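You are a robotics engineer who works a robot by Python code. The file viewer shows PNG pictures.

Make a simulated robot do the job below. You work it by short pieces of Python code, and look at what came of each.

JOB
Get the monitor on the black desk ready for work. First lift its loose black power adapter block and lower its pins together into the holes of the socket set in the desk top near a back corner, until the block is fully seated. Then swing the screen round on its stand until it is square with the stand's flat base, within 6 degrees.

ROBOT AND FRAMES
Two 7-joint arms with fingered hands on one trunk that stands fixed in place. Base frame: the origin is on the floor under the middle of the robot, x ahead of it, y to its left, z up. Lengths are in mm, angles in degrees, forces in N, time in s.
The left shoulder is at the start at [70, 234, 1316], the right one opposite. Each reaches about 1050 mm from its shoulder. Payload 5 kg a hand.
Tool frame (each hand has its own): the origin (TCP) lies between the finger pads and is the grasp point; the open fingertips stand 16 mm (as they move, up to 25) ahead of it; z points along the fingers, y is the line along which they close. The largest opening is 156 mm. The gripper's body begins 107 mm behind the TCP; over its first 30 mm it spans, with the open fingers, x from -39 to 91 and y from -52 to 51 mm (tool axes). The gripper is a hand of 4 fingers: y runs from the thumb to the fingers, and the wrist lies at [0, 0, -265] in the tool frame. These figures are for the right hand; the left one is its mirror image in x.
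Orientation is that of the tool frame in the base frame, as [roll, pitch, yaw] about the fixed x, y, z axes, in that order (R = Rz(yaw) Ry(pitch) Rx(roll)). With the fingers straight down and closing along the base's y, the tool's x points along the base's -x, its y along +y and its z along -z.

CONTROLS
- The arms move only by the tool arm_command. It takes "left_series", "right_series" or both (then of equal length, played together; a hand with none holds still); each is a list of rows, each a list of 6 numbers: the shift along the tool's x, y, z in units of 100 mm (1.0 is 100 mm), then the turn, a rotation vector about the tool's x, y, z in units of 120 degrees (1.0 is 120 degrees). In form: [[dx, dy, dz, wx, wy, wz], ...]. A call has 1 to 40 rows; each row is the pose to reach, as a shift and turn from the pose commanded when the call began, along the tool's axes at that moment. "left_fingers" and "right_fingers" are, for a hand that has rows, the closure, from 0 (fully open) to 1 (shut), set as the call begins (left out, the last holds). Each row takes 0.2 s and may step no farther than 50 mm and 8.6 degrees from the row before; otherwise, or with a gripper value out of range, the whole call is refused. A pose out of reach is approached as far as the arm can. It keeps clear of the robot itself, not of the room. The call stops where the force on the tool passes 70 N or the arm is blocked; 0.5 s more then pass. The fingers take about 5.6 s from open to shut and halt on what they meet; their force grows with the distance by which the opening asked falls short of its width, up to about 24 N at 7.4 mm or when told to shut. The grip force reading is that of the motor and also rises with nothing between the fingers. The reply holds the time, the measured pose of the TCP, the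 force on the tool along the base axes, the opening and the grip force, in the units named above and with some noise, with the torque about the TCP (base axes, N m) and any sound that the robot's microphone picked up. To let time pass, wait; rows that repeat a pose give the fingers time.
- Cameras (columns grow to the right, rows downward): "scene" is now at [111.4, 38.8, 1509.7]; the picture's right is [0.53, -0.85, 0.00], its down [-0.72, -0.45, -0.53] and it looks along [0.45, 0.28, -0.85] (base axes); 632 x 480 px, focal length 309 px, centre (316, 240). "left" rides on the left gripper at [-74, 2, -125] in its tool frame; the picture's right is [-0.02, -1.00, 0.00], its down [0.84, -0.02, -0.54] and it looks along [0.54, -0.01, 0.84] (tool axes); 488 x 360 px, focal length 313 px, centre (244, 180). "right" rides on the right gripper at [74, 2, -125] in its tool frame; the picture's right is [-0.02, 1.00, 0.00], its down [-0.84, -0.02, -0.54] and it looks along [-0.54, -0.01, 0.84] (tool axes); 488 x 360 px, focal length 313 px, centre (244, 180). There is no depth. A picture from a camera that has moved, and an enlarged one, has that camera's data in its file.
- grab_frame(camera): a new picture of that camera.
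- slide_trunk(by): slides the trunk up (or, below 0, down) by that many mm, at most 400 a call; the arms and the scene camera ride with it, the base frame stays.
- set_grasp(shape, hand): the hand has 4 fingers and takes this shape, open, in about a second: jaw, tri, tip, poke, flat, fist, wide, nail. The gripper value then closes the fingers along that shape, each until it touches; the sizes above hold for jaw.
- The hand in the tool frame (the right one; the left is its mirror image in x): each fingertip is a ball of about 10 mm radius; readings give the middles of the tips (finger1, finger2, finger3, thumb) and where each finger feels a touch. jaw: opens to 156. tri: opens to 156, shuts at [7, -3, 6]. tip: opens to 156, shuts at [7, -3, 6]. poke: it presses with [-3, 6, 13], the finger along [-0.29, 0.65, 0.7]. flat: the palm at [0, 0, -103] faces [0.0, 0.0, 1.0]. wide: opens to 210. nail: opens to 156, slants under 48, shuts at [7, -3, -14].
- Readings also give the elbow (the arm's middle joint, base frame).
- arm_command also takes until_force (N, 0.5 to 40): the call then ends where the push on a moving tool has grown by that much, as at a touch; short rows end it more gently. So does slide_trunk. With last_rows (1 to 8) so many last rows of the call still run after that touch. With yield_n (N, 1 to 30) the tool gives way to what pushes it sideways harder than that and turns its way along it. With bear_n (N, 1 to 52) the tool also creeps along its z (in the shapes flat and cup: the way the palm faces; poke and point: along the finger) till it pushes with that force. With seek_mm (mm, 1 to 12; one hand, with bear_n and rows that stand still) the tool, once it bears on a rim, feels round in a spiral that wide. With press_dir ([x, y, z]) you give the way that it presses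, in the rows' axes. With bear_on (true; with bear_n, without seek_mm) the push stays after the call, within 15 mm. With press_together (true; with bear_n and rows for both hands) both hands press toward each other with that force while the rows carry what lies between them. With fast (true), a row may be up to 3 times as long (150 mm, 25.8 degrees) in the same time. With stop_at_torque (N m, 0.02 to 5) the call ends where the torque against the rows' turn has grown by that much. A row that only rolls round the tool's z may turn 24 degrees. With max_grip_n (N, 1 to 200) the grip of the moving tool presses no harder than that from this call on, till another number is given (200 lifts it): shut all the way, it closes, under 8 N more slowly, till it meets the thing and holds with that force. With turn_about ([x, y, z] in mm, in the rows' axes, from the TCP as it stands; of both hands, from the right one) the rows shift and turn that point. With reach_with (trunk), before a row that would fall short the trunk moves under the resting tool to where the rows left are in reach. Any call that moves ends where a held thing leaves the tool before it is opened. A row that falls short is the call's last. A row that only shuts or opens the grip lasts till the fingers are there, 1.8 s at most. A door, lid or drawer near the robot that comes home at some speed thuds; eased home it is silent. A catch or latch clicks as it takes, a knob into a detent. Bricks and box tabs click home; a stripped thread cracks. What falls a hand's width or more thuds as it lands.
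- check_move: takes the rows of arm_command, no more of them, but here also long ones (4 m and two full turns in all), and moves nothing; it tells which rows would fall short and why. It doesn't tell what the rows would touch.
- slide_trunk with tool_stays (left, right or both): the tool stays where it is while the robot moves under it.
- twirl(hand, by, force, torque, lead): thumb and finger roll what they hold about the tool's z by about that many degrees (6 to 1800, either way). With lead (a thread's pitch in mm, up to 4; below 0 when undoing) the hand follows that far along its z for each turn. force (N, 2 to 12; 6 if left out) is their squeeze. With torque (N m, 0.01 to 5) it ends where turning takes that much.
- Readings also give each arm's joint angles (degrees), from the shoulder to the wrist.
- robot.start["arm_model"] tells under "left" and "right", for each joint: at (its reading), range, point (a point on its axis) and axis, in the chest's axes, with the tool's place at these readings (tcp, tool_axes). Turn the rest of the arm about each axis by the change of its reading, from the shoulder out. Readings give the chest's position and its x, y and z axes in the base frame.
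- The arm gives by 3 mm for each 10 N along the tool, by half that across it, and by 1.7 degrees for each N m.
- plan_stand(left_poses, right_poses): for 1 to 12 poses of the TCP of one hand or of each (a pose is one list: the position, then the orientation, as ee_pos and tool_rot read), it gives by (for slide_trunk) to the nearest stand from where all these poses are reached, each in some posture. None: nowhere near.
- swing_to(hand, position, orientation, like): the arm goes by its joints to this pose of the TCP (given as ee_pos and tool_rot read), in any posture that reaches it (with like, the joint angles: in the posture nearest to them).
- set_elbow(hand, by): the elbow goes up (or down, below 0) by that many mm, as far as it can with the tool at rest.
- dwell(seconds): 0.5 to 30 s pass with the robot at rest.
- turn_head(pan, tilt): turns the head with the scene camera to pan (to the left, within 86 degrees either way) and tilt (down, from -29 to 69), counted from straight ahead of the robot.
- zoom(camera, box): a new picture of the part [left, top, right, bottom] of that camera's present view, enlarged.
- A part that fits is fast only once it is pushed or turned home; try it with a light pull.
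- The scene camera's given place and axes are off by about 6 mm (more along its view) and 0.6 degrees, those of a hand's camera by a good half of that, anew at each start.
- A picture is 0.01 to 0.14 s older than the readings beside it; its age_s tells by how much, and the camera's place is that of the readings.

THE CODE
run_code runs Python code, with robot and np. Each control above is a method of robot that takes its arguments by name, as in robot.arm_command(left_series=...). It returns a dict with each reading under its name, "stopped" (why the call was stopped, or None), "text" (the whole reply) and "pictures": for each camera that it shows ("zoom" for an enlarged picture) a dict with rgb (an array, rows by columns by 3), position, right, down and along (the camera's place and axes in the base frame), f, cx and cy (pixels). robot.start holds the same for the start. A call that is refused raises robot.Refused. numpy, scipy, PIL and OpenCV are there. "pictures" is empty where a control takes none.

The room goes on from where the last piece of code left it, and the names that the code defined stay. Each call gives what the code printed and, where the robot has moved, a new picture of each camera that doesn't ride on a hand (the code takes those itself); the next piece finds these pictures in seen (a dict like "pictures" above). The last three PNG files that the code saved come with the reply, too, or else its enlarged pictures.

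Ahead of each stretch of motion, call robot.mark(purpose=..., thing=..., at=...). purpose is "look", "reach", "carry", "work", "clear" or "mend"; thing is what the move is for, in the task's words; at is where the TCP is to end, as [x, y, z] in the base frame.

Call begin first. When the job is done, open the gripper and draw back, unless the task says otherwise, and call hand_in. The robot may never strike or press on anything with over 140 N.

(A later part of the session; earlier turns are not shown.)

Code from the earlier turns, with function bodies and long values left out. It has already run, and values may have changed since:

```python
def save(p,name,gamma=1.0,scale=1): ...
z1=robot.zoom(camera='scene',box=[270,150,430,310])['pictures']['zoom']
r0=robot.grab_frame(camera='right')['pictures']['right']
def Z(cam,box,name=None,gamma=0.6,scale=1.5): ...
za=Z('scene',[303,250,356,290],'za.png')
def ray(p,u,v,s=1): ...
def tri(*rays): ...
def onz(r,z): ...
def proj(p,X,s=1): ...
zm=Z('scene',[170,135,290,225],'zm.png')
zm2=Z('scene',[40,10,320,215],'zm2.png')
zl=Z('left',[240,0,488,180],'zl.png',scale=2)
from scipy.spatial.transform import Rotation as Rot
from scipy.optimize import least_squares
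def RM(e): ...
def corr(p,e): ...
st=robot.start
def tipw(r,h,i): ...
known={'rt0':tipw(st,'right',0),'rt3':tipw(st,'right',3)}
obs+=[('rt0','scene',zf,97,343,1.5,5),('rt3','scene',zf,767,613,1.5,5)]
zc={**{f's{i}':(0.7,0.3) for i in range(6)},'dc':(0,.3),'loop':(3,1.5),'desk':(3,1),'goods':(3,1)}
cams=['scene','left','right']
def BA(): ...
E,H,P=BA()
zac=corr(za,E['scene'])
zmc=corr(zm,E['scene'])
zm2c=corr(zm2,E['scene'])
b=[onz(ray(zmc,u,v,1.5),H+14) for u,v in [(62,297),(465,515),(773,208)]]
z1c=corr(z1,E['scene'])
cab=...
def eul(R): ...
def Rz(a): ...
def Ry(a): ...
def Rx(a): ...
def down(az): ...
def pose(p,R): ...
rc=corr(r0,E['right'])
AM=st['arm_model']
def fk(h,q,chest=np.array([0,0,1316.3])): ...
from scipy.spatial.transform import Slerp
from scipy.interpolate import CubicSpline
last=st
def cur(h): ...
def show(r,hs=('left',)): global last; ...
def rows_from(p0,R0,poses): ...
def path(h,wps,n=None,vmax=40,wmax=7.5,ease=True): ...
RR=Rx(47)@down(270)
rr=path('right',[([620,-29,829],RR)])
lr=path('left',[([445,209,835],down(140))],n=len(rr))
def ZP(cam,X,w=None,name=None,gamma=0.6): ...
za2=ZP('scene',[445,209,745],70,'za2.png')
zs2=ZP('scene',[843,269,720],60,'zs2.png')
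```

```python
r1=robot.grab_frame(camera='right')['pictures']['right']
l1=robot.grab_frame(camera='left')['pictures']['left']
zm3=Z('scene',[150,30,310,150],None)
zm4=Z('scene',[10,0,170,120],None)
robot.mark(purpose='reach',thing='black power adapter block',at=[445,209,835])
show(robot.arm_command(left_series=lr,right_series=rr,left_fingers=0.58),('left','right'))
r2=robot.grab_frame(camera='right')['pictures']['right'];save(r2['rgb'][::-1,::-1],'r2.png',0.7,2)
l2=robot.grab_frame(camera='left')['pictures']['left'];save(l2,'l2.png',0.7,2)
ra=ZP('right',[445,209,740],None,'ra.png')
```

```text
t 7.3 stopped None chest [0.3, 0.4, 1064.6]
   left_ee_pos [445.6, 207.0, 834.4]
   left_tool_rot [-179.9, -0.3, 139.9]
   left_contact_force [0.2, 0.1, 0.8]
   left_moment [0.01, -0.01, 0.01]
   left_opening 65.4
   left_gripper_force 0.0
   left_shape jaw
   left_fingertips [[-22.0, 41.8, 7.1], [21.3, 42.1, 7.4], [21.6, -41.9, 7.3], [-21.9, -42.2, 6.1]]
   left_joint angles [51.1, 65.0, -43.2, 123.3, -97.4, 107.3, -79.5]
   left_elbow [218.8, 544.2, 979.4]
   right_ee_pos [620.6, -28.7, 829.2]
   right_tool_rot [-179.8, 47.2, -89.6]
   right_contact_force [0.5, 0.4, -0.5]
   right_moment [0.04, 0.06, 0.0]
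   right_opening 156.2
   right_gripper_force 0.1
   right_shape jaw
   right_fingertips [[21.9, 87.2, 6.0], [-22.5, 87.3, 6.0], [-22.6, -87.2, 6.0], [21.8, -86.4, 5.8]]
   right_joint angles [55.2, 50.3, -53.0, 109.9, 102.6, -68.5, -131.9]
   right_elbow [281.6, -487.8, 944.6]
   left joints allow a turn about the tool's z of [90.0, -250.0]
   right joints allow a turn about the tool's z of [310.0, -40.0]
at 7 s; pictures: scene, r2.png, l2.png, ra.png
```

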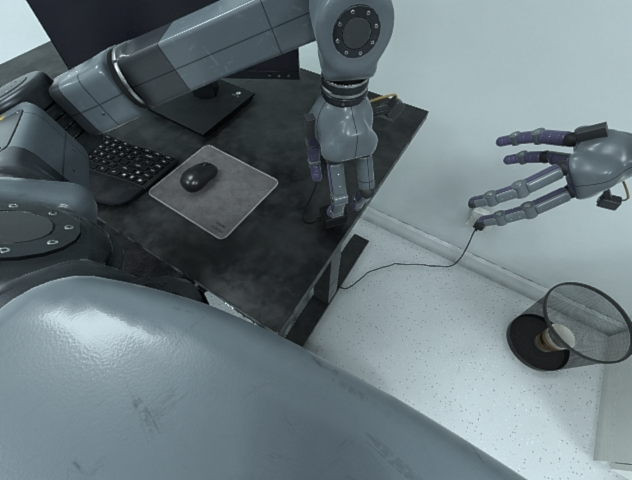

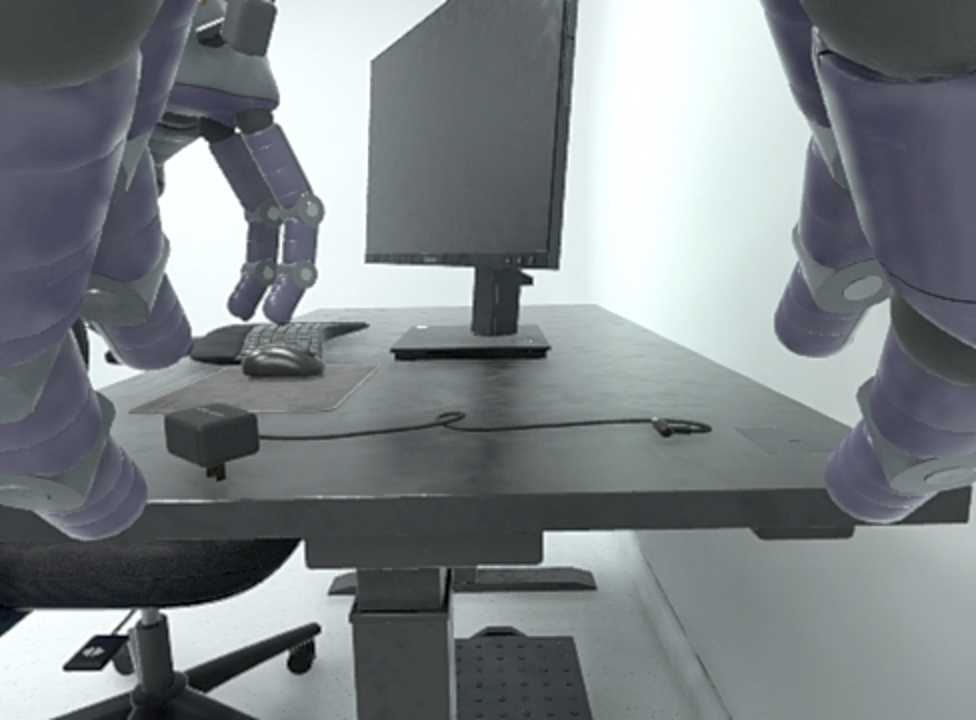

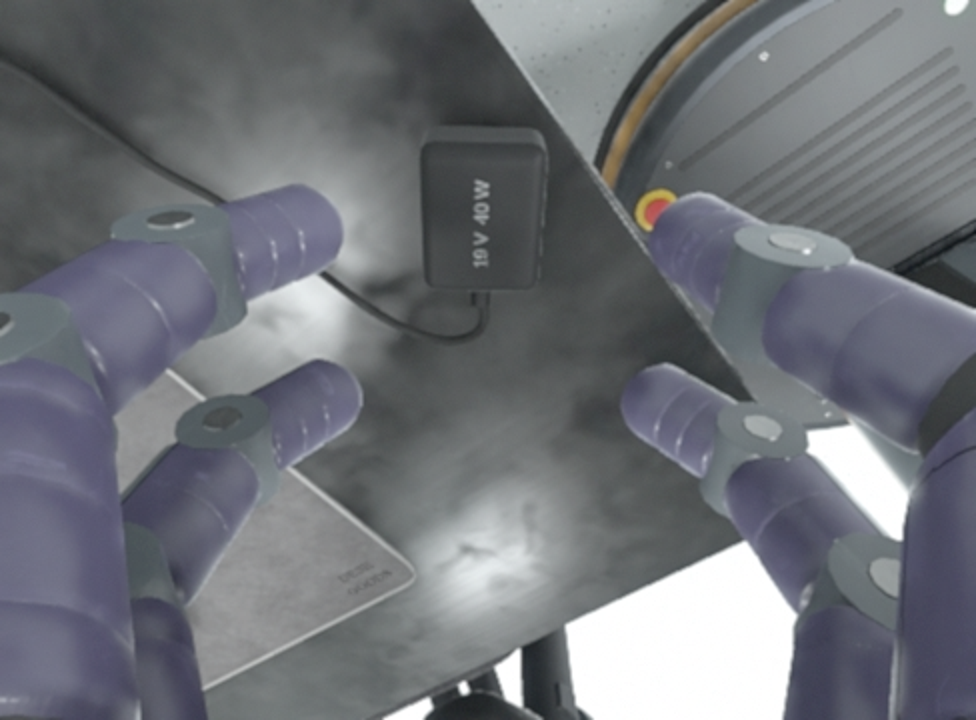

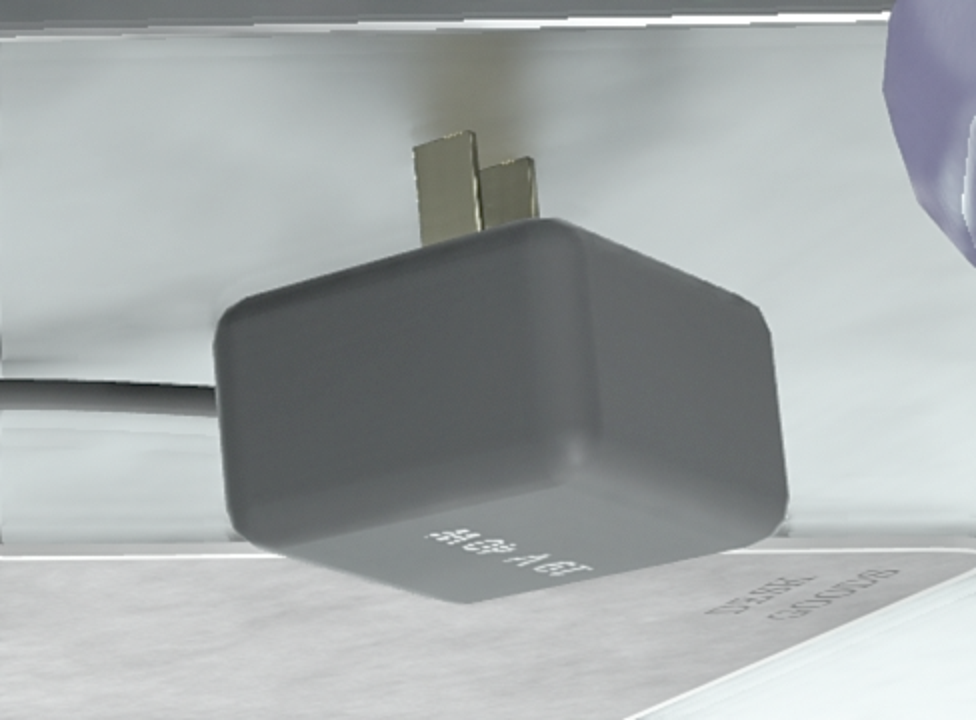

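```python
la=ZP('left',[445,209,755],160,'la.png')
rs=ZP('right',[835,269,725],None,'rs.png')
for z in (l2,la,r2,ra,rs): print({k:np.round(v,4).tolist() for k,v in z.items() if k!='rgb'})
```

```text
{'position': [501.3, 161.5, 958.3], 'right': [-0.6279, -0.7783, 0.0021], 'down': [-0.6494, 0.5254, 0.5498], 'along': [-0.429, 0.3438, -0.8353], 'f': 313.0, 'cx': 244.0, 'cy': 180.0, 'age_s': 0.04}
{'position': [501.3, 161.5, 958.3], 'right': [-0.6279, -0.7783, 0.0021], 'down': [-0.6494, 0.5254, 0.5498], 'along': [-0.429, 0.3438, -0.8353], 'f': 954.6, 'cx': 256.2, 'cy': 399.6, 'age_s': 0.04}
{'position': [619.5, -173.4, 860.2], 'right': [-0.9998, 0.0128, 0.0156], 'down': [0.0175, 0.1724, 0.9848], 'along': [0.0099, 0.985, -0.1726], 'f': 313.0, 'cx': 244.0, 'cy': 180.0, 'age_s': 0.053}
{'position': [619.5, -173.4, 860.2], 'right': [-0.9998, 0.0128, 0.0156], 'down': [0.0175, 0.1724, 0.9848], 'along': [0.0099, 0.985, -0.1726], 'f': 1862.7, 'cx': -571.3, 'cy': 430.0, 'age_s': 0.053}
{'position': [619.5, -173.4, 860.2], 'right': [-0.9998, 0.0128, 0.0156], 'down': [0.0175, 0.1724, 0.9848], 'along': [0.0099, 0.985, -0.1726], 'f': 1878.0, 'cx': 1117.0, 'cy': 390.0, 'age_s': 0.053}
at 7 s; pictures: la.png, rs.png
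```

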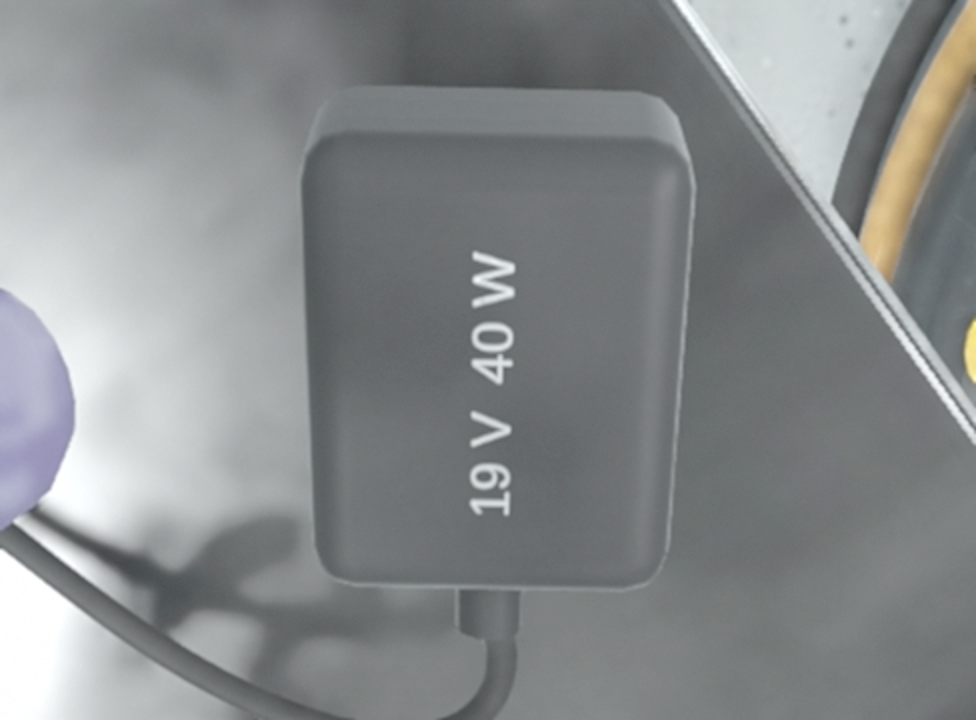

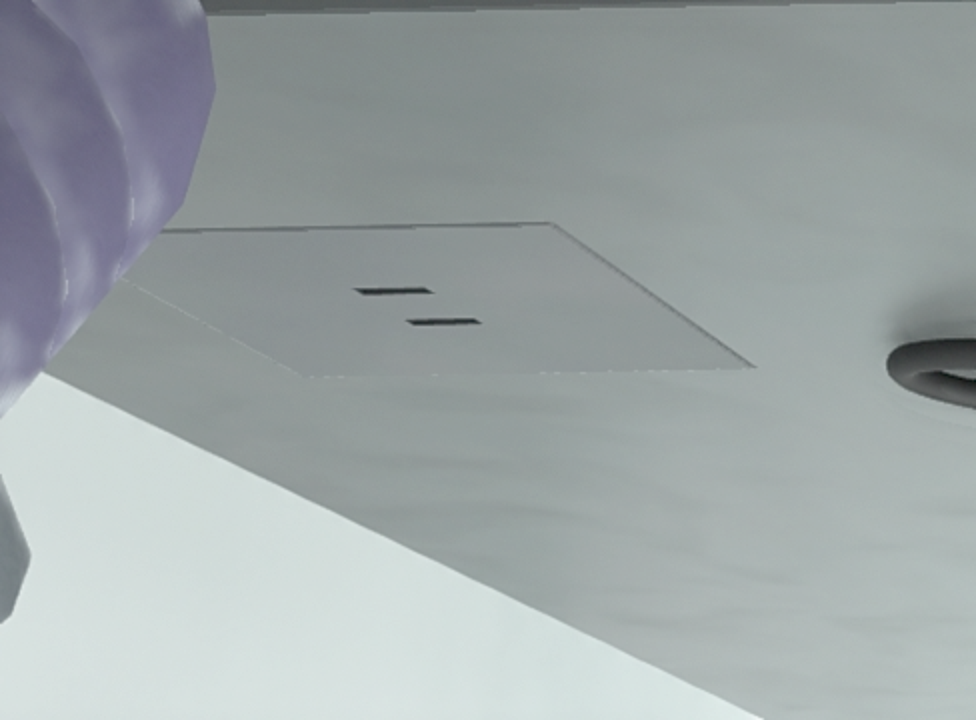

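```python
from scipy.spatial import ConvexHull
from PIL import ImageDraw
import itertools
SG=np.array(list(itertools.product([-1,1],repeat=3)))
def sil_res(pic,s,uv,c,R,half,r):
    V=c+(SG*(half-r))@R.T
    px=np.array([proj(pic,v,s) for v in V]);hv=ConvexHull(px).vertices
    out=[]
    for u,v in uv:
        o,d=ray(pic,u,v,s);M=np.eye(3)-np.outer(d,d);W=(V[hv]-o)@M
        A=W;B=np.roll(W,-1,0);t=np.clip(-(A*(B-A)).sum(1)/((B-A)**2).sum(1),0,1)
        out.append(np.linalg.norm(A+t[:,None]*(B-A),axis=1).min()-r)
    return np.array(out)
sils=[('left',la,2,[(302,190),(307,330),(315,540),(360,587),(430,588),(600,591),(669,550),(682,360),(696,190),(380,86),(620,90),(324,574),(658,580),(325,104),(672,108)]),
('right',ra,2,[(215,350),(226,500),(300,563),(440,600),(500,599),(740,552),(788,490),(771,345),(745,298),(580,226),(510,224),(260,294),(222,316)]),
('scene',za,1.5,[(330,265),(550,198),(606,215),(672,378),(673,430),(640,484),(410,556),(350,520),(297,385),(291,330)]),
('scene',za2,1.5,[(330,211),(560,151),(610,170),(680,315),(682,370),(640,440),(420,505),(352,475),(297,348),(291,280)])]
for i,a in enumerate([(386,213),(697,320),(553,509),(237,395),(434,344),(501,368)]): obs.append((f's{i}','scene',zs2,*a,1.5,2))
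for i,a in [(0,(302,377)),(2,(551,224)),(3,(754,368)),(4,(443,322)),(5,(393,291))]: obs.append((f's{i}','right',rs,*a,2,2))
obs+=[('desk','right',ra,762,596,2,4),('goods','right',ra,835,594,2,4),('desk','left',l2,356,572,2,1.5),('goods','left',l2,369,582,2,1.5)]
key=lambda pic:tuple(np.round(np.array(pic['position'])/8).astype(int))
def BA2():
    sn=[f's{i}' for i in range(6)]
    names=sorted({o[0] for o in obs}-set(known)-set(sn))
    views=sorted({key(o[2]) for o in obs}|{key(s[1]) for s in sils})
    nv=len(views)
    def un(x):
        E={c:x[6*i:6*i+6] for i,c in enumerate(cams)};H=x[18];so=x[19:24];bl=x[24:36]
        Vn=dict(zip(views,x[36:36+6*nv].reshape(-1,6)));Pp=dict(zip(names,x[36+6*nv:].reshape(-1,3)));Pp.update(known)
        h,g=so[3],so[4]
        for n,a in zip(sn,[(h,h),(h,-h),(-h,-h),(-h,h),(0,g),(0,-g)]): Pp[n]=np.array([so[0],so[1],H+.6])+Rz(so[2])@[*a,0]
        return E,H,so,bl,Vn,Pp
    def f(x):
        E,H,so,bl,Vn,Pp=un(x);r=[];cc={}
        def C(c,pic):
            if id(pic) not in cc: cc[id(pic)]=corr(pic,E[c]+Vn[key(pic)])
            return cc[id(pic)]
        for n,c,pic,u,v,s,sg in obs: r+=list((proj(C(c,pic),Pp[n],s)-[u,v])/sg)
        for n,(dz,sg) in zc.items(): r.append((Pp[n][2]-H-dz)/sg)
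        R=Rz(bl[3])
        for c,pic,s,uv in sils: r+=list(sil_res(C(c,pic),s,uv,bl[:3],R,bl[4:7],bl[7])/.25)
        base=np.array([bl[0],bl[1],H])
        for a,uv in [((bl[8]-bl[10]-.75,bl[9]-bl[11]),(413,148)),((bl[8]-bl[10]-.75,bl[9]+bl[11]),(470,130)),((bl[8]+bl[10]-.75,bl[9]+bl[11]),(527,157))]:
            r+=list((proj(C('right',ra),base+R@[*a,0],2)-uv)/2)
        r+=[bl[9]/.1,bl[8]/10]
        r+=list(E['scene']/[3.5,3.5,6,.4,.4,.4])+list(E['left']/[2,2,3,.22,.22,.22])+list(E['right']/[2,2,3,.22,.22,.22])
        for v in Vn.values(): r+=list(v/[.5,.5,.5,.08,.08,.08])
        return np.array(r)
    x0=np.r_[E['scene'],E['left'],E['right'],H,843,269,0,30,6.35,445,209,749,140,24,19,13,4,0,0,6.35,3.2,np.zeros(6*nv),np.ravel([P[n] for n in names])]
    s=least_squares(f,x0,max_nfev=15);sd=np.sqrt(np.diag(np.linalg.inv(s.jac.T@s.jac)))
    o=un(s.x);print('cost',s.cost,len(s.fun)-len(x0));print(o[:5]);print(sd[18:36])
    return o
E,H,so,bl,Vn,P=BA2()
```

```text
cost 21.735708496277592 123
({'scene': array([-1.63,  4.09,  9.16, -0.09, -0.04,  0.52]), 'left': array([-1.66, -3.2 ,  3.39,  0.14,  0.15,  0.05]), 'right': array([-0.16,  0.09, -2.  ,  0.05,  0.21, -0.  ])}, np.float64(719.2007959857791), array([845.43, 268.62,  -0.07,  29.62,   6.33]), array([446.52, 209.22, 749.41, 140.06,  24.89,  19.83,  13.97,   4.49,
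         0.02,  -0.02,   6.24,   3.15]), {(np.int64(14), np.int64(5), np.int64(157)): array([ 0.09,  0.12, -0.03, -0.01,  0.01, -0.  ]), (np.int64(14), np.int64(5), np.int64(189)): array([-0.12, -0.04,  0.09,  0.  , -0.01,  0.02]), (np.int64(54), np.int64(61), np.int64(160)): array([ 0.12, -0.08,  0.08,  0.01,  0.02,  0.04]), (np.int64(57), np.int64(6), np.int64(157)): array([ 0.12, -0.19, -0.09,  0.06,  0.04, -0.01]), (np.int64(63), np.int64(20), np.int64(120)): array([-0.23, -0.12,  0.02,  0.01, -0.  , -0.04]), (np.int64(77), np.int64(-22), np.int64(108)): array([-0.13,  0.2 ,  0.04, -0.06, -0.01,  0.01])})
[1.24 1.2  1.06 0.16 0.1  0.13 0.66 0.7  1.19 0.21 0.12 0.12 0.14 0.36
 0.46 0.1  0.27 0.14]
at 7 s; pictures: none, as the robot has not moved
```

```python
p0,R0=cur('left')
for t in (0,3,5,6,7,8,10):
    Rf=Ry(-t)@down(90)
    tc=np.array([845.4,268.6,H+.6+17.5])-6.5*Rf[:,2]
    r=robot.check_move(left_series=rows_from(p0,R0,[(tc+[0,0,30],Rf),(tc-[0,0,8],Rf)]))
    print(t,r['text'][:420],'\n')
```

```text
0 left hand would fall short: row 1, 2 (row 1: joint 7 at its end (1 is at the shoulder); short by 21.0 mm and 3.0 degrees; another posture of the arm reaches the last pose; with reach_with the robot looks for a place from which the rows are in reach)
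left fingertips at the last pose, as now bent (base frame): [[887.0, 247.0, 729.0], [887.0, 291.0, 729.0], [803.0, 291.0, 728.0], [803.0, 247.0, 729.0]] 

3 left hand would fall short: row 1, 2 (row 1: joint 7 at its end (1 is at the shoulder); short by 10.0 mm and 1.0 degrees; another posture of the arm reaches the last pose; with reach_with the robot looks for a place from which the rows are in reach)
left fingertips at the last pose, as now bent (base frame): [[886.0, 247.0, 731.0], [887.0, 291.0, 731.0], [803.0, 291.0, 726.0], [803.0, 247.0, 727.0]] 

5 left hand would fall short: row 1, 2 (row 1: joint 7 at its end (1 is at the shoulder); short by 6.0 mm and 1.0 degrees; another posture of the arm reaches the last pose; with reach_with the robot looks for a place from which the rows are in reach)
left fingertips at the last pose, as now bent (base frame): [[886.0, 247.0, 732.0], [886.0, 291.0, 732.0], [803.0, 291.0, 725.0], [803.0, 247.0, 726.0]] 

6 every row is in reach
left fingertips at the last pose, as now bent (base frame): [[886.0, 247.0, 733.0], [886.0, 291.0, 733.0], [803.0, 291.0, 724.0], [803.0, 247.0, 725.0]] 

7 every row is in reach
left fingertips at the last pose, as now bent (base frame): [[886.0, 247.0, 734.0], [886.0, 291.0, 734.0], [803.0, 291.0, 723.0], [803.0, 247.0, 724.0]] 

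8 every row is in reach
left fingertips at the last pose, as now bent (base frame): [[886.0, 247.0, 735.0], [886.0, 291.0, 735.0], [803.0, 291.0, 723.0], [803.0, 247.0, 724.0]] 

10 every row is in reach
left fingertips at the last pose, as now bent (base frame): [[886.0, 247.0, 736.0], [886.0, 291.0, 736.0], [803.0, 291.0, 721.0], [803.0, 247.0, 722.0]]
at 7 s; pictures: scene
```

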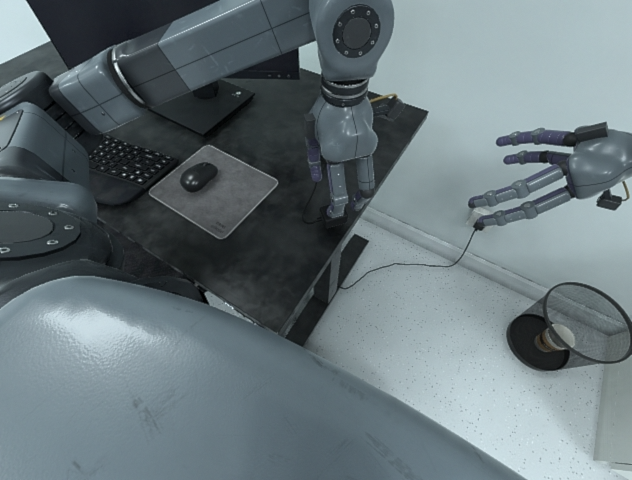

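```python
def ik(h,p,R,q0,chest,fix=None):
    def f(q):
        pp,RRr,_=fk(h,q,chest)
        r=[*(pp-p),*(5*np.degrees(Rot.from_matrix(R.T@RRr).as_rotvec())),*((q-q0)*.002)]
        if fix: r.append((q[fix[0]]-fix[1]))
        return r
    s=least_squares(f,q0);return s.x,np.linalg.norm(s.fun[:6]),fk(h,s.x,chest)[2][3]
ch=np.array([0,0.4,1064.6]);q0=np.array(last['left_joint angles'])
for t in (6,8,10):
    Rf=Ry(-t)@down(90);tc=np.array([845.4,268.6,H+.6+17.5+10])-6.5*Rf[:,2]
    for q3 in (-100,-90,-75,-60,-45):
        print(t,*ik('left',tc,Rf,np.array([80,20,q3,35,-100,85,-160.]),ch,(2,q3)))
t=8;Rf=Ry(-t)@down(90);Rg=Rz(50.1)@Rf
tg=np.array([446.5,209.2,H+16+17.5])-6.5*Rg[:,2]
print(tg,ik('left',tg,Rg,q0,ch))
tc=np.array([845.4,268.6,H+.6+17.5])-6.5*Rf[:,2]
for dy in (0,-3,-6):
    print(dy,robot.check_move(left_series=rows_from(p0,R0,[(tg,Rg),(tg+[0,0,50],Rg),(tc+[0,0,50],Rz(dy)@Rf),(tc-[0,0,8],Rz(dy)@Rf)]))['text'][:200])
```

```text
6 [  89.39   24.61 -100.     31.4   -82.19   78.26 -173.48] 3.5212436488210154e-05 [ 402.8   350.7  1055.52]
6 [  86.43   24.8   -90.     31.31  -91.09   80.51 -173.39] 2.9783374007501753e-05 [ 402.07  351.32 1044.04]
6 [  81.98   24.43  -75.     31.61 -104.38   83.88 -173.72] 2.534117053739292e-05 [ 400.92  350.23 1026.72]
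6 [  77.58   23.27  -60.     32.42 -117.73   87.23 -174.65] 2.743225041744317e-05 [ 399.71  346.45 1008.98]
6 [  73.34   21.22  -45.     33.76 -131.3    90.55 -176.25] 3.482442932107012e-05 [398.48 339.3  990.71]
8 [  89.76   27.27 -100.     36.23  -83.16   75.98 -171.24] 2.5874727787604565e-05 [ 397.07  366.01 1057.68]
8 [  86.36   27.49  -90.     36.16  -91.77   78.51 -171.15] 1.896893528977931e-05 [ 396.15  366.86 1044.  ]
8 [  81.24   27.07  -75.     36.47 -104.6    82.29 -171.57] 1.1422424638497733e-05 [ 394.75  365.45 1023.34]
8 [  76.22   25.7   -60.     37.25 -117.52   86.04 -172.68] 1.452833307288002e-05 [ 393.35  360.55 1002.38]
8 [  71.43   23.31  -45.     38.53 -130.74   89.72 -174.54] 2.6312189119270647e-05 [391.98 351.48 981.13]
10 [  90.05   29.61 -100.     40.46  -84.22   73.77 -169.21] 2.972082418532382e-05 [ 391.43  379.24 1059.34]
10 [  86.27   29.87  -90.     40.42  -92.55   76.52 -169.15] 2.495769620015749e-05 [ 390.33  380.28 1043.87]
10 [  80.58   29.4   -75.     40.73 -104.94   80.63 -169.66] 2.0067044832874625e-05 [ 388.69  378.65 1020.49]
10 [  75.01   27.87  -60.     41.49 -117.43   84.69 -170.93] 2.0529450198639564e-05 [387.09 372.9  996.84]
10 [  69.74   25.19  -45.     42.73 -130.3    88.68 -173.02] 2.8815396446469085e-05 [385.58 362.32 973.05]
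[445.92 208.51 759.14] (array([  46.71,   65.17,  -49.36,  127.21, -111.3 ,  102.05,  -76.8 ]), np.float64(1.765088202987073e-05), array([208.44, 542.24, 963.71]))
0 every row is in reach
left fingertips at the last pose, as now bent (base frame): [[886.0, 247.0, 735.0], [886.0, 291.0, 735.0], [803.0, 291.0, 723.0], [803.0, 247.0, 724.0]]
-3 left hand would fall short: row 3, 4 (row 3: joint 7 at its end (1 is at the shoulder); short by 6.0 mm and 1.0 degrees; another posture of the arm reaches the last pose; with reach_with the robot loo
-6 left hand would fall short: row 3, 4 (row 3: joint 7 at its end (1 is at the shoulder); short by 15.0 mm and 2.0 degrees; another posture of the arm reaches the last pose; with reach_with the robot lo
at 7 s; pictures: scene
```

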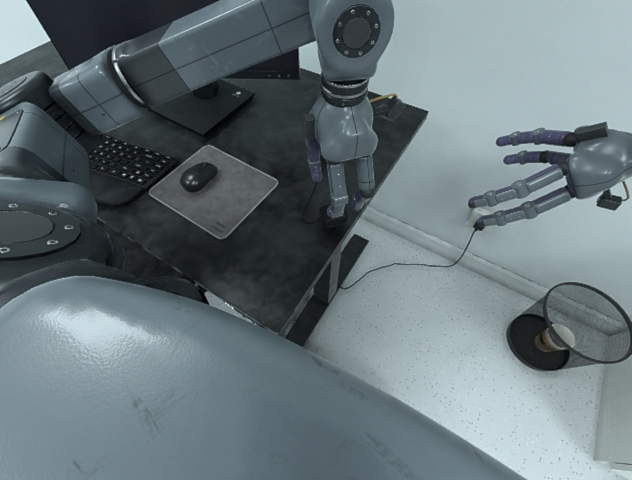

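```python
t=6;Rf=Ry(-t)@down(270);Rg=Rz(50.1)@Rf
tg=np.array([446.5,209.2,H+16+17.8])-6.5*Rg[:,2]
pre=tg+[0,0,36]
p0,R0=cur('left')
lr=path('left',[((p0+pre)/2+[0,0,4],down(230)),(pre,Rg)],wmax=8.3)
c=robot.check_move(left_series=lr)['text'];print(len(lr),c)
assert c.startswith('every')
robot.mark(purpose='reach',thing='black power adapter block',at=tg.round().tolist())
show(robot.arm_command(left_series=lr,left_fingers=0.62))
print(pre,eul(Rg))
l3=robot.grab_frame(camera='left')['pictures']['left'];save(l3,'l3.png',0.7,2)
la3=ZP('left',[446,209,755],200,'la3.png')
ra3=ZP('right',[446,209,765],110,None);save(ra3['rgb'][::-1,::-1],'ra3.png',.6,2)
```

```text
24 left hand would fall short: row 24 (row 24: joint 7 at its end (1 is at the shoulder); short by 1.0 mm and 85.0 degrees; another posture of the arm reaches the last pose; with reach_with the robot looks for a place from which the rows are in reach)
left fingertips at the last pose, as now bent (base frame): [[402.0, 192.0, 783.0], [436.0, 164.0, 783.0], [489.0, 228.0, 792.0], [455.0, 256.0, 792.0]]
Traceback (most recent call last):
  File "code14", line 8, in <module>
    assert c.startswith('every')
           ~~~~~~~~~~~~^^^^^^^^^
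AssertionError
at 7 s; pictures: scene
```

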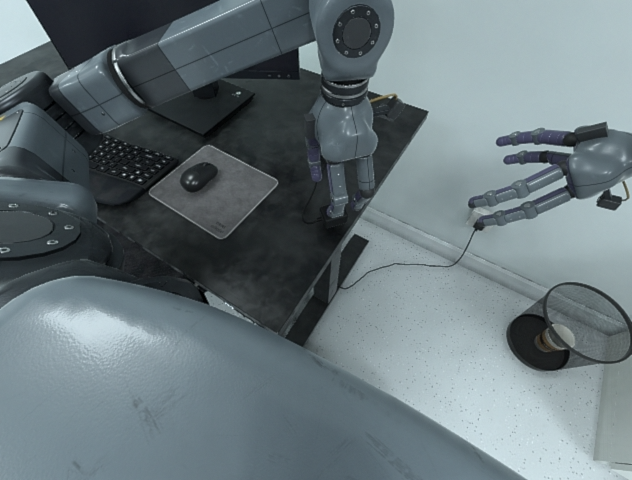

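```python
print(np.array(lr[-2:]))
def unwrap(rows):
    out=[];prev=np.zeros(3)
    for r in rows:
        w=np.array(r[3:]);n=np.linalg.norm(w)
        if n>1e-6:
            w2=w*(1-3/n)
            if np.linalg.norm(w2-prev)<np.linalg.norm(w-prev): w=w2
        prev=w;out.append(r[:3]+w.tolist())
    return out
lr=unwrap(lr)
c=robot.check_move(left_series=lr)['text'];print(len(lr),c)
assert c.startswith('every')
robot.mark(purpose='reach',thing='black power adapter block',at=tg.round().tolist())
show(robot.arm_command(left_series=lr,left_fingers=0.62))
print(pre,eul(Rg))
l3=robot.grab_frame(camera='left')['pictures']['left'];save(l3,'l3.png',0.7,2)
la3=ZP('left',[446,209,755],200,'la3.png')
ra3=ZP('right',[446,209,765],110,None);save(ra3['rgb'][::-1,::-1],'ra3.png',.6,2)
```

```text
[[ 0.01  0.02  0.38  0.   -0.08 -1.48]
 [ 0.01  0.02  0.39 -0.    0.08  1.5 ]]
24 every row is in reach
left fingertips at the last pose, as now bent (base frame): [[402.0, 192.0, 783.0], [436.0, 164.0, 783.0], [489.0, 228.0, 792.0], [455.0, 256.0, 792.0]]
t 12.4 stopped None chest [0.3, 0.5, 1065.0]
   left_ee_pos [444.6, 209.3, 793.4]
   left_tool_rot [-173.9, 0.1, -40.0]
   left_contact_force [-0.2, 0.0, -0.2]
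   left_moment [0.02, 0.03, 0.04]
   left_opening 59.9
   left_gripper_force 0.1
   left_shape jaw
   left_fingertips [[-21.6, 38.3, 6.1], [22.3, 39.1, 5.9], [22.2, -38.8, 6.2], [-21.9, -38.4, 5.8]]
   left_joint angles [44.7, 63.8, -42.1, 126.9, -107.8, 106.7, 101.8]
   left_elbow [208.4, 538.2, 961.9]
   left joints allow a turn about the tool's z of [270.0, -70.0]
[446.06 208.68 795.47] [-174.     0.   -39.9]
at 12 s; pictures: scene, l3.png, la3.png, ra3.png
```

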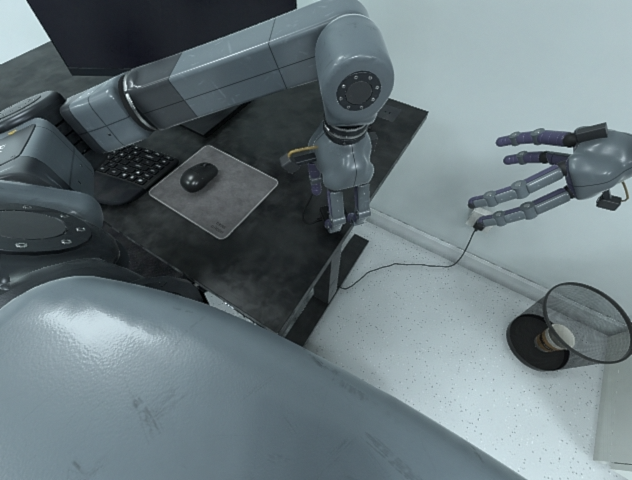

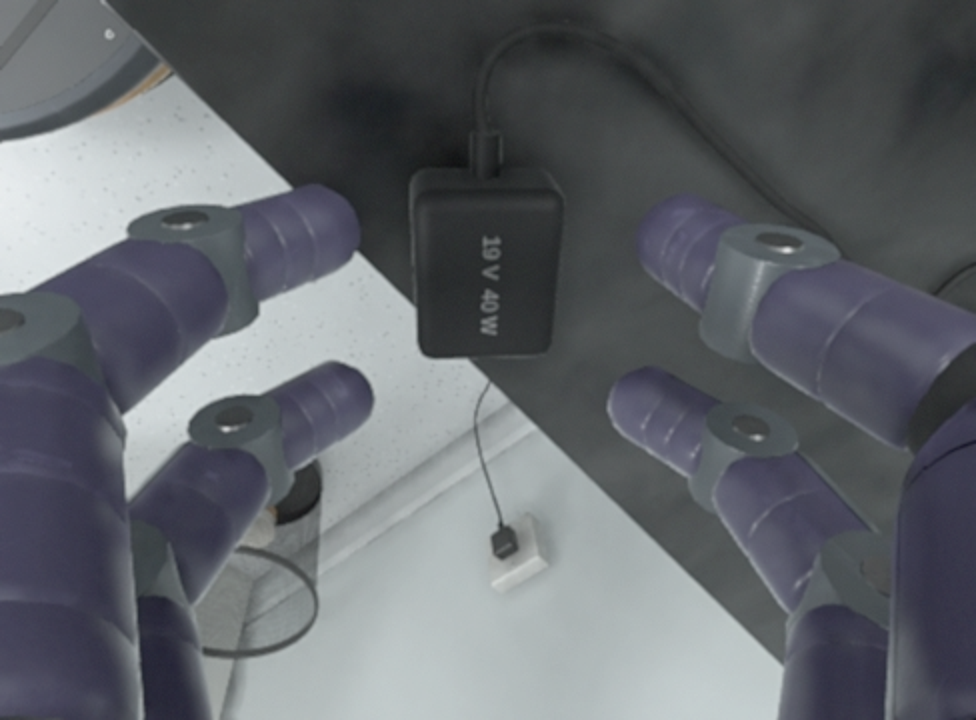

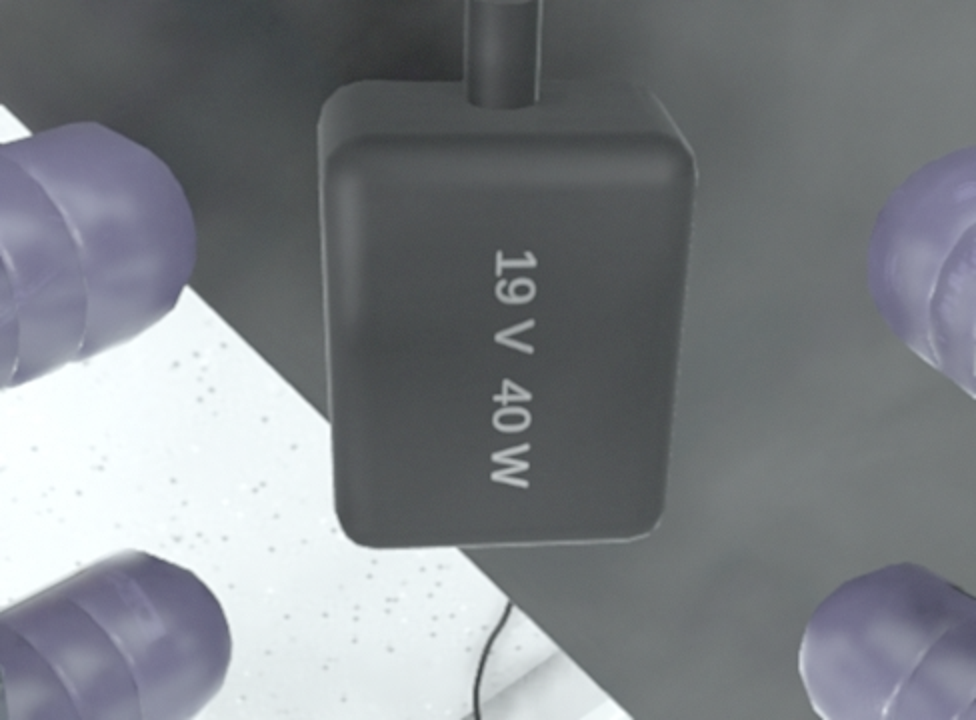

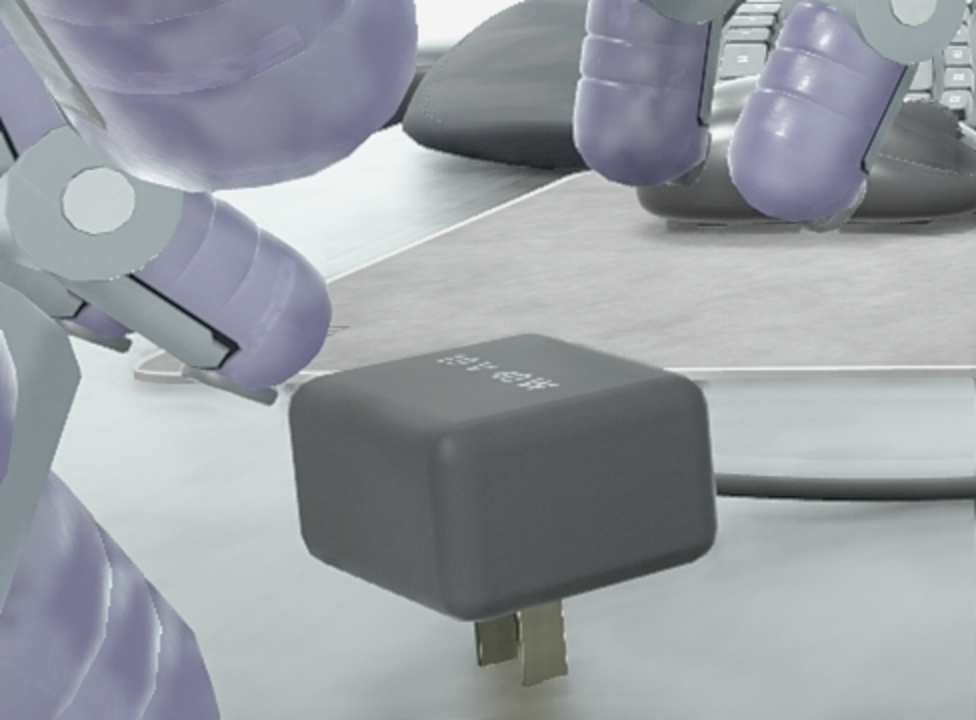

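```python
sils.append(('left',la3,2,[(318,130),(324,300),(335,515),(345,537),(380,548),(620,541),(655,531),(666,500),(682,340),(697,180),(670,118),(620,80),(400,80),(332,94)]))
for i,uv in zip(range(4),[(87,240),(137,648),(893,660),(975,258)]):
    known[f'l3t{i}']=tipw(last,'left',i);print(proj(corr(la3,E['left']),known[f'l3t{i}'],2),uv, np.array([976,720])-proj(corr(ra3,E['right']+Vn[key(ra3)]),known[f'l3t{i}'],2))
    obs.append((f'l3t{i}','left',la3,*uv,2,9))
for i,uv in [(1,(262,315)),(2,(797,152)),(3,(638,122))]:
    obs.append((f'l3t{i}','right',ra3,976-uv[0],720-uv[1],2,6))
E,H,so,bl,Vn,P=BA2()
```

```text
[ 97.95 277.42] (87, 240) [117.71 265.88]
[140.16 670.77] (137, 648) [254.05 310.49]
[880.83 682.61] (893, 660) [799.25 156.2 ]
[955.66 295.8 ] (975, 258) [637.15 125.57]
cost 33.70654347416566 151
({'scene': array([-1.9 ,  4.2 ,  9.26, -0.07, -0.08,  0.56]), 'left': array([-2.06, -1.58,  4.36,  0.26,  0.11,  0.03]), 'right': array([ 0.32,  0.39, -1.29,  0.09,  0.22, -0.  ])}, np.float64(719.128418361044), array([845.1 , 269.38,  -0.09,  29.6 ,   6.33]), array([446.19, 210.04, 749.39, 140.03,  24.91,  19.9 ,  14.  ,   4.68,
         0.14,  -0.02,   6.25,   3.14]), {(np.int64(14), np.int64(5), np.int64(157)): array([ 0.02,  0.11, -0.02, -0.  , -0.  ,  0.  ]), (np.int64(14), np.int64(5), np.int64(189)): array([-0.06, -0.02,  0.09, -0.  , -0.  ,  0.02]), (np.int64(47), np.int64(31), np.int64(115)): array([-0.16,  0.64,  0.39, -0.04, -0.01, -0.  ]), (np.int64(54), np.int64(61), np.int64(160)): array([ 0.13, -0.17,  0.03,  0.03,  0.02,  0.04]), (np.int64(57), np.int64(6), np.int64(157)): array([ 0.19, -0.23, -0.14,  0.07,  0.06, -0.01]), (np.int64(63), np.int64(20), np.int64(120)): array([-0.1 , -0.57, -0.3 ,  0.04,  0.  , -0.03]), (np.int64(77), np.int64(-22), np.int64(108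)): array([-0.17,  0.25,  0.1 , -0.06, -0.03,  0.01])})
[0.49 0.91 0.86 0.16 0.1  0.13 0.26 0.27 0.43 0.19 0.1  0.09 0.12 0.28
 0.45 0.1  0.27 0.14]
at 12 s; pictures: none, as the robot has not moved
```

```python
Rg=Rz(50.03)@Rf
tg=np.array([bl[0],bl[1],H+16+18.5])-6.0*Rg[:,2]
show(robot.arm_command(left_series=path('left',[(tg,Rg)],n=6)))
print(tg,[ (Rz(-bl[3])@(tipw(last,'left',i)-bl[:3])) for i in range(4)])
l4=robot.grab_frame(camera='left')['pictures']['left'];save(l4,'l4.png',0.7,2)
ra4=ZP('right',[446,209,755],110,None);save(ra4['rgb'][::-1,::-1],'ra4.png',.6,2)
```

```text
t 14.0 stopped None chest [0.1, 0.5, 1065.0]
   left_ee_pos [447.3, 210.3, 760.3]
   left_tool_rot [-174.1, -0.4, -40.0]
   left_contact_force [-0.6, -0.1, 0.7]
   left_moment [0.04, 0.02, 0.01]
   left_opening 59.9
   left_gripper_force 0.1
   left_shape jaw
   left_fingertips [[-21.6, 38.3, 6.1], [22.3, 39.1, 5.9], [22.2, -38.8, 6.2], [-21.9, -38.4, 5.8]]
   left_joint angles [41.5, 64.8, -43.8, 126.5, -110.9, 102.2, 100.9]
   left_elbow [200.8, 541.2, 953.8]
   left joints allow a turn about the tool's z of [270.0, -70.0]
[445.79 209.56 759.6 ] [array([20.87, 36.55,  0.76]), array([-23.03,  37.39,   1.18]), array([-22.92, -40.13,   8.89]), array([ 21.18, -39.71,   8.94])]
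at 14 s; pictures: scene, l4.png, ra4.png
```

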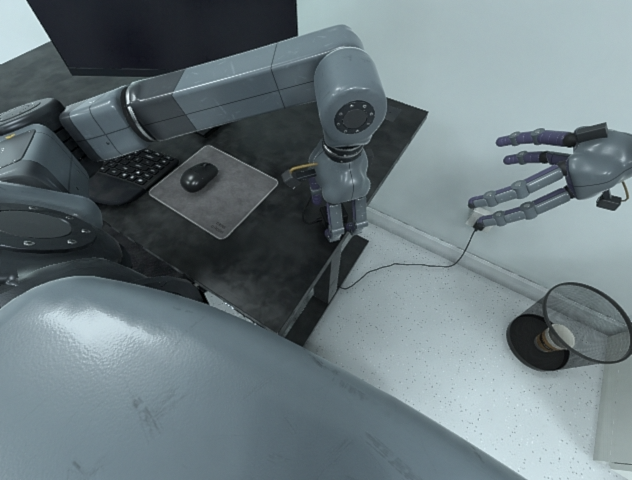

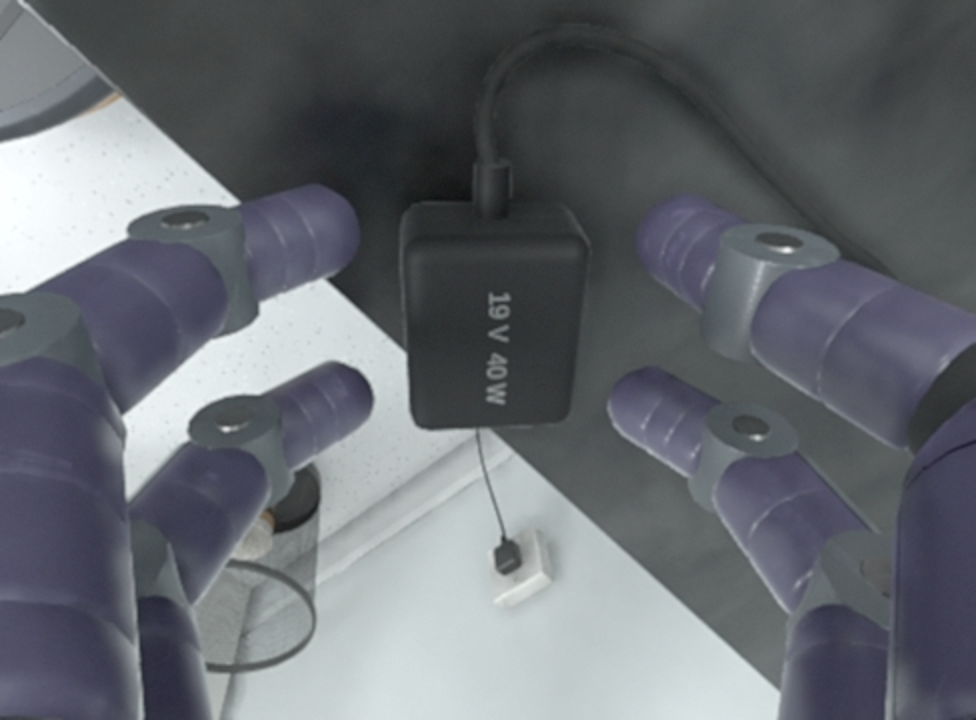

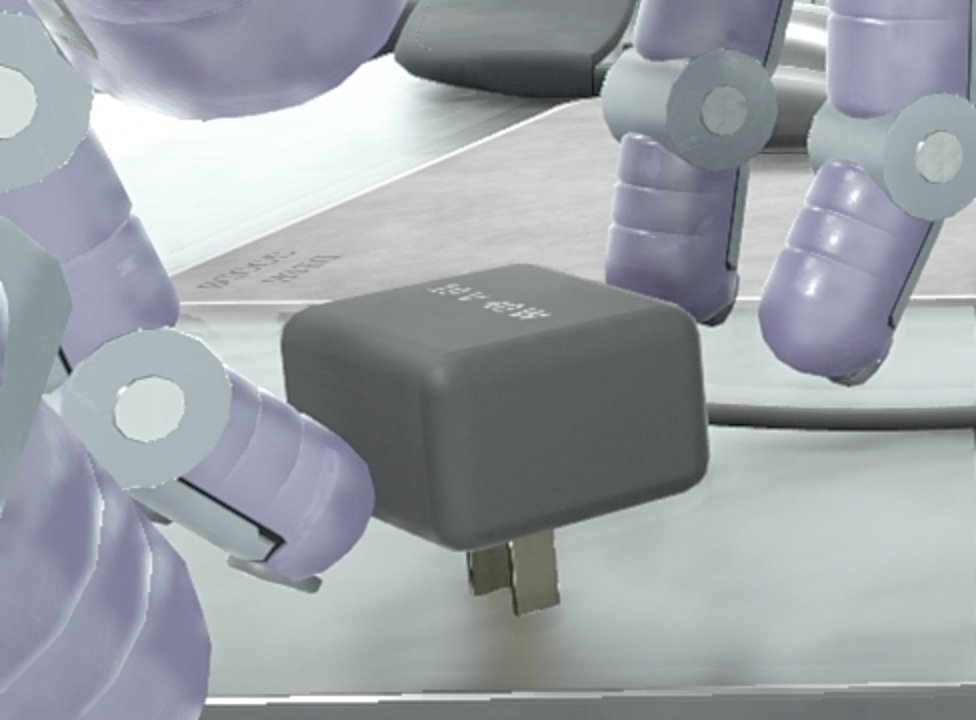

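```python
p0,R0=cur('left')
d=np.array([-1.1,-0.3,-1.1])
show(robot.arm_command(left_series=rows_from(p0,R0,[(p0+d,R0)]*6),left_fingers=1.0))
print([ (Rz(-bl[3])@(tipw(last,'left',i)-bl[:3])) for i in range(4)])
la5=ZP('left',[446,209,755],200,'la5.png')
ra5=ZP('right',[446,209,755],110,None);save(ra5['rgb'][::-1,::-1],'ra5.png',.6,2)
```

```text
t 15.7 stopped None chest [0.2, 0.5, 1065.0]
   left_ee_pos [446.1, 208.9, 758.4]
   left_tool_rot [-174.1, -0.4, -40.0]
   left_contact_force [0.7, -0.7, -0.1]
   left_mean force [0.14, 0.15, 0.03]
   left_moment [-0.03, 0.01, 0.0]
   left_opening 36.6
   left_gripper_force 24.2
   left_shape jaw
   left_fingertips [[-22.8, 27.2, 6.2], [21.8, 26.2, 5.9], [22.2, -26.0, 5.0], [-21.9, -25.8, 4.1]]
   left_touch [[-21.9, 20.1, 6.0], [21.6, 21.6, 5.9], [22.3, -19.4, 4.6], [-22.3, -18.6, 4.8]]
   left_joint angles [41.4, 64.8, -43.9, 126.6, -111.0, 102.1, 101.1]
   left_elbow [198.4, 542.9, 955.1]
   left joints allow a turn about the tool's z of [270.0, -70.0]
[array([22.09, 27.34, -0.11]), array([-22.51,  26.4 ,   0.6 ]), array([-22.89, -25.43,   6.87]), array([ 21.21, -25.16,   7.43])]
at 16 s; pictures: scene, la5.png, ra5.png
```

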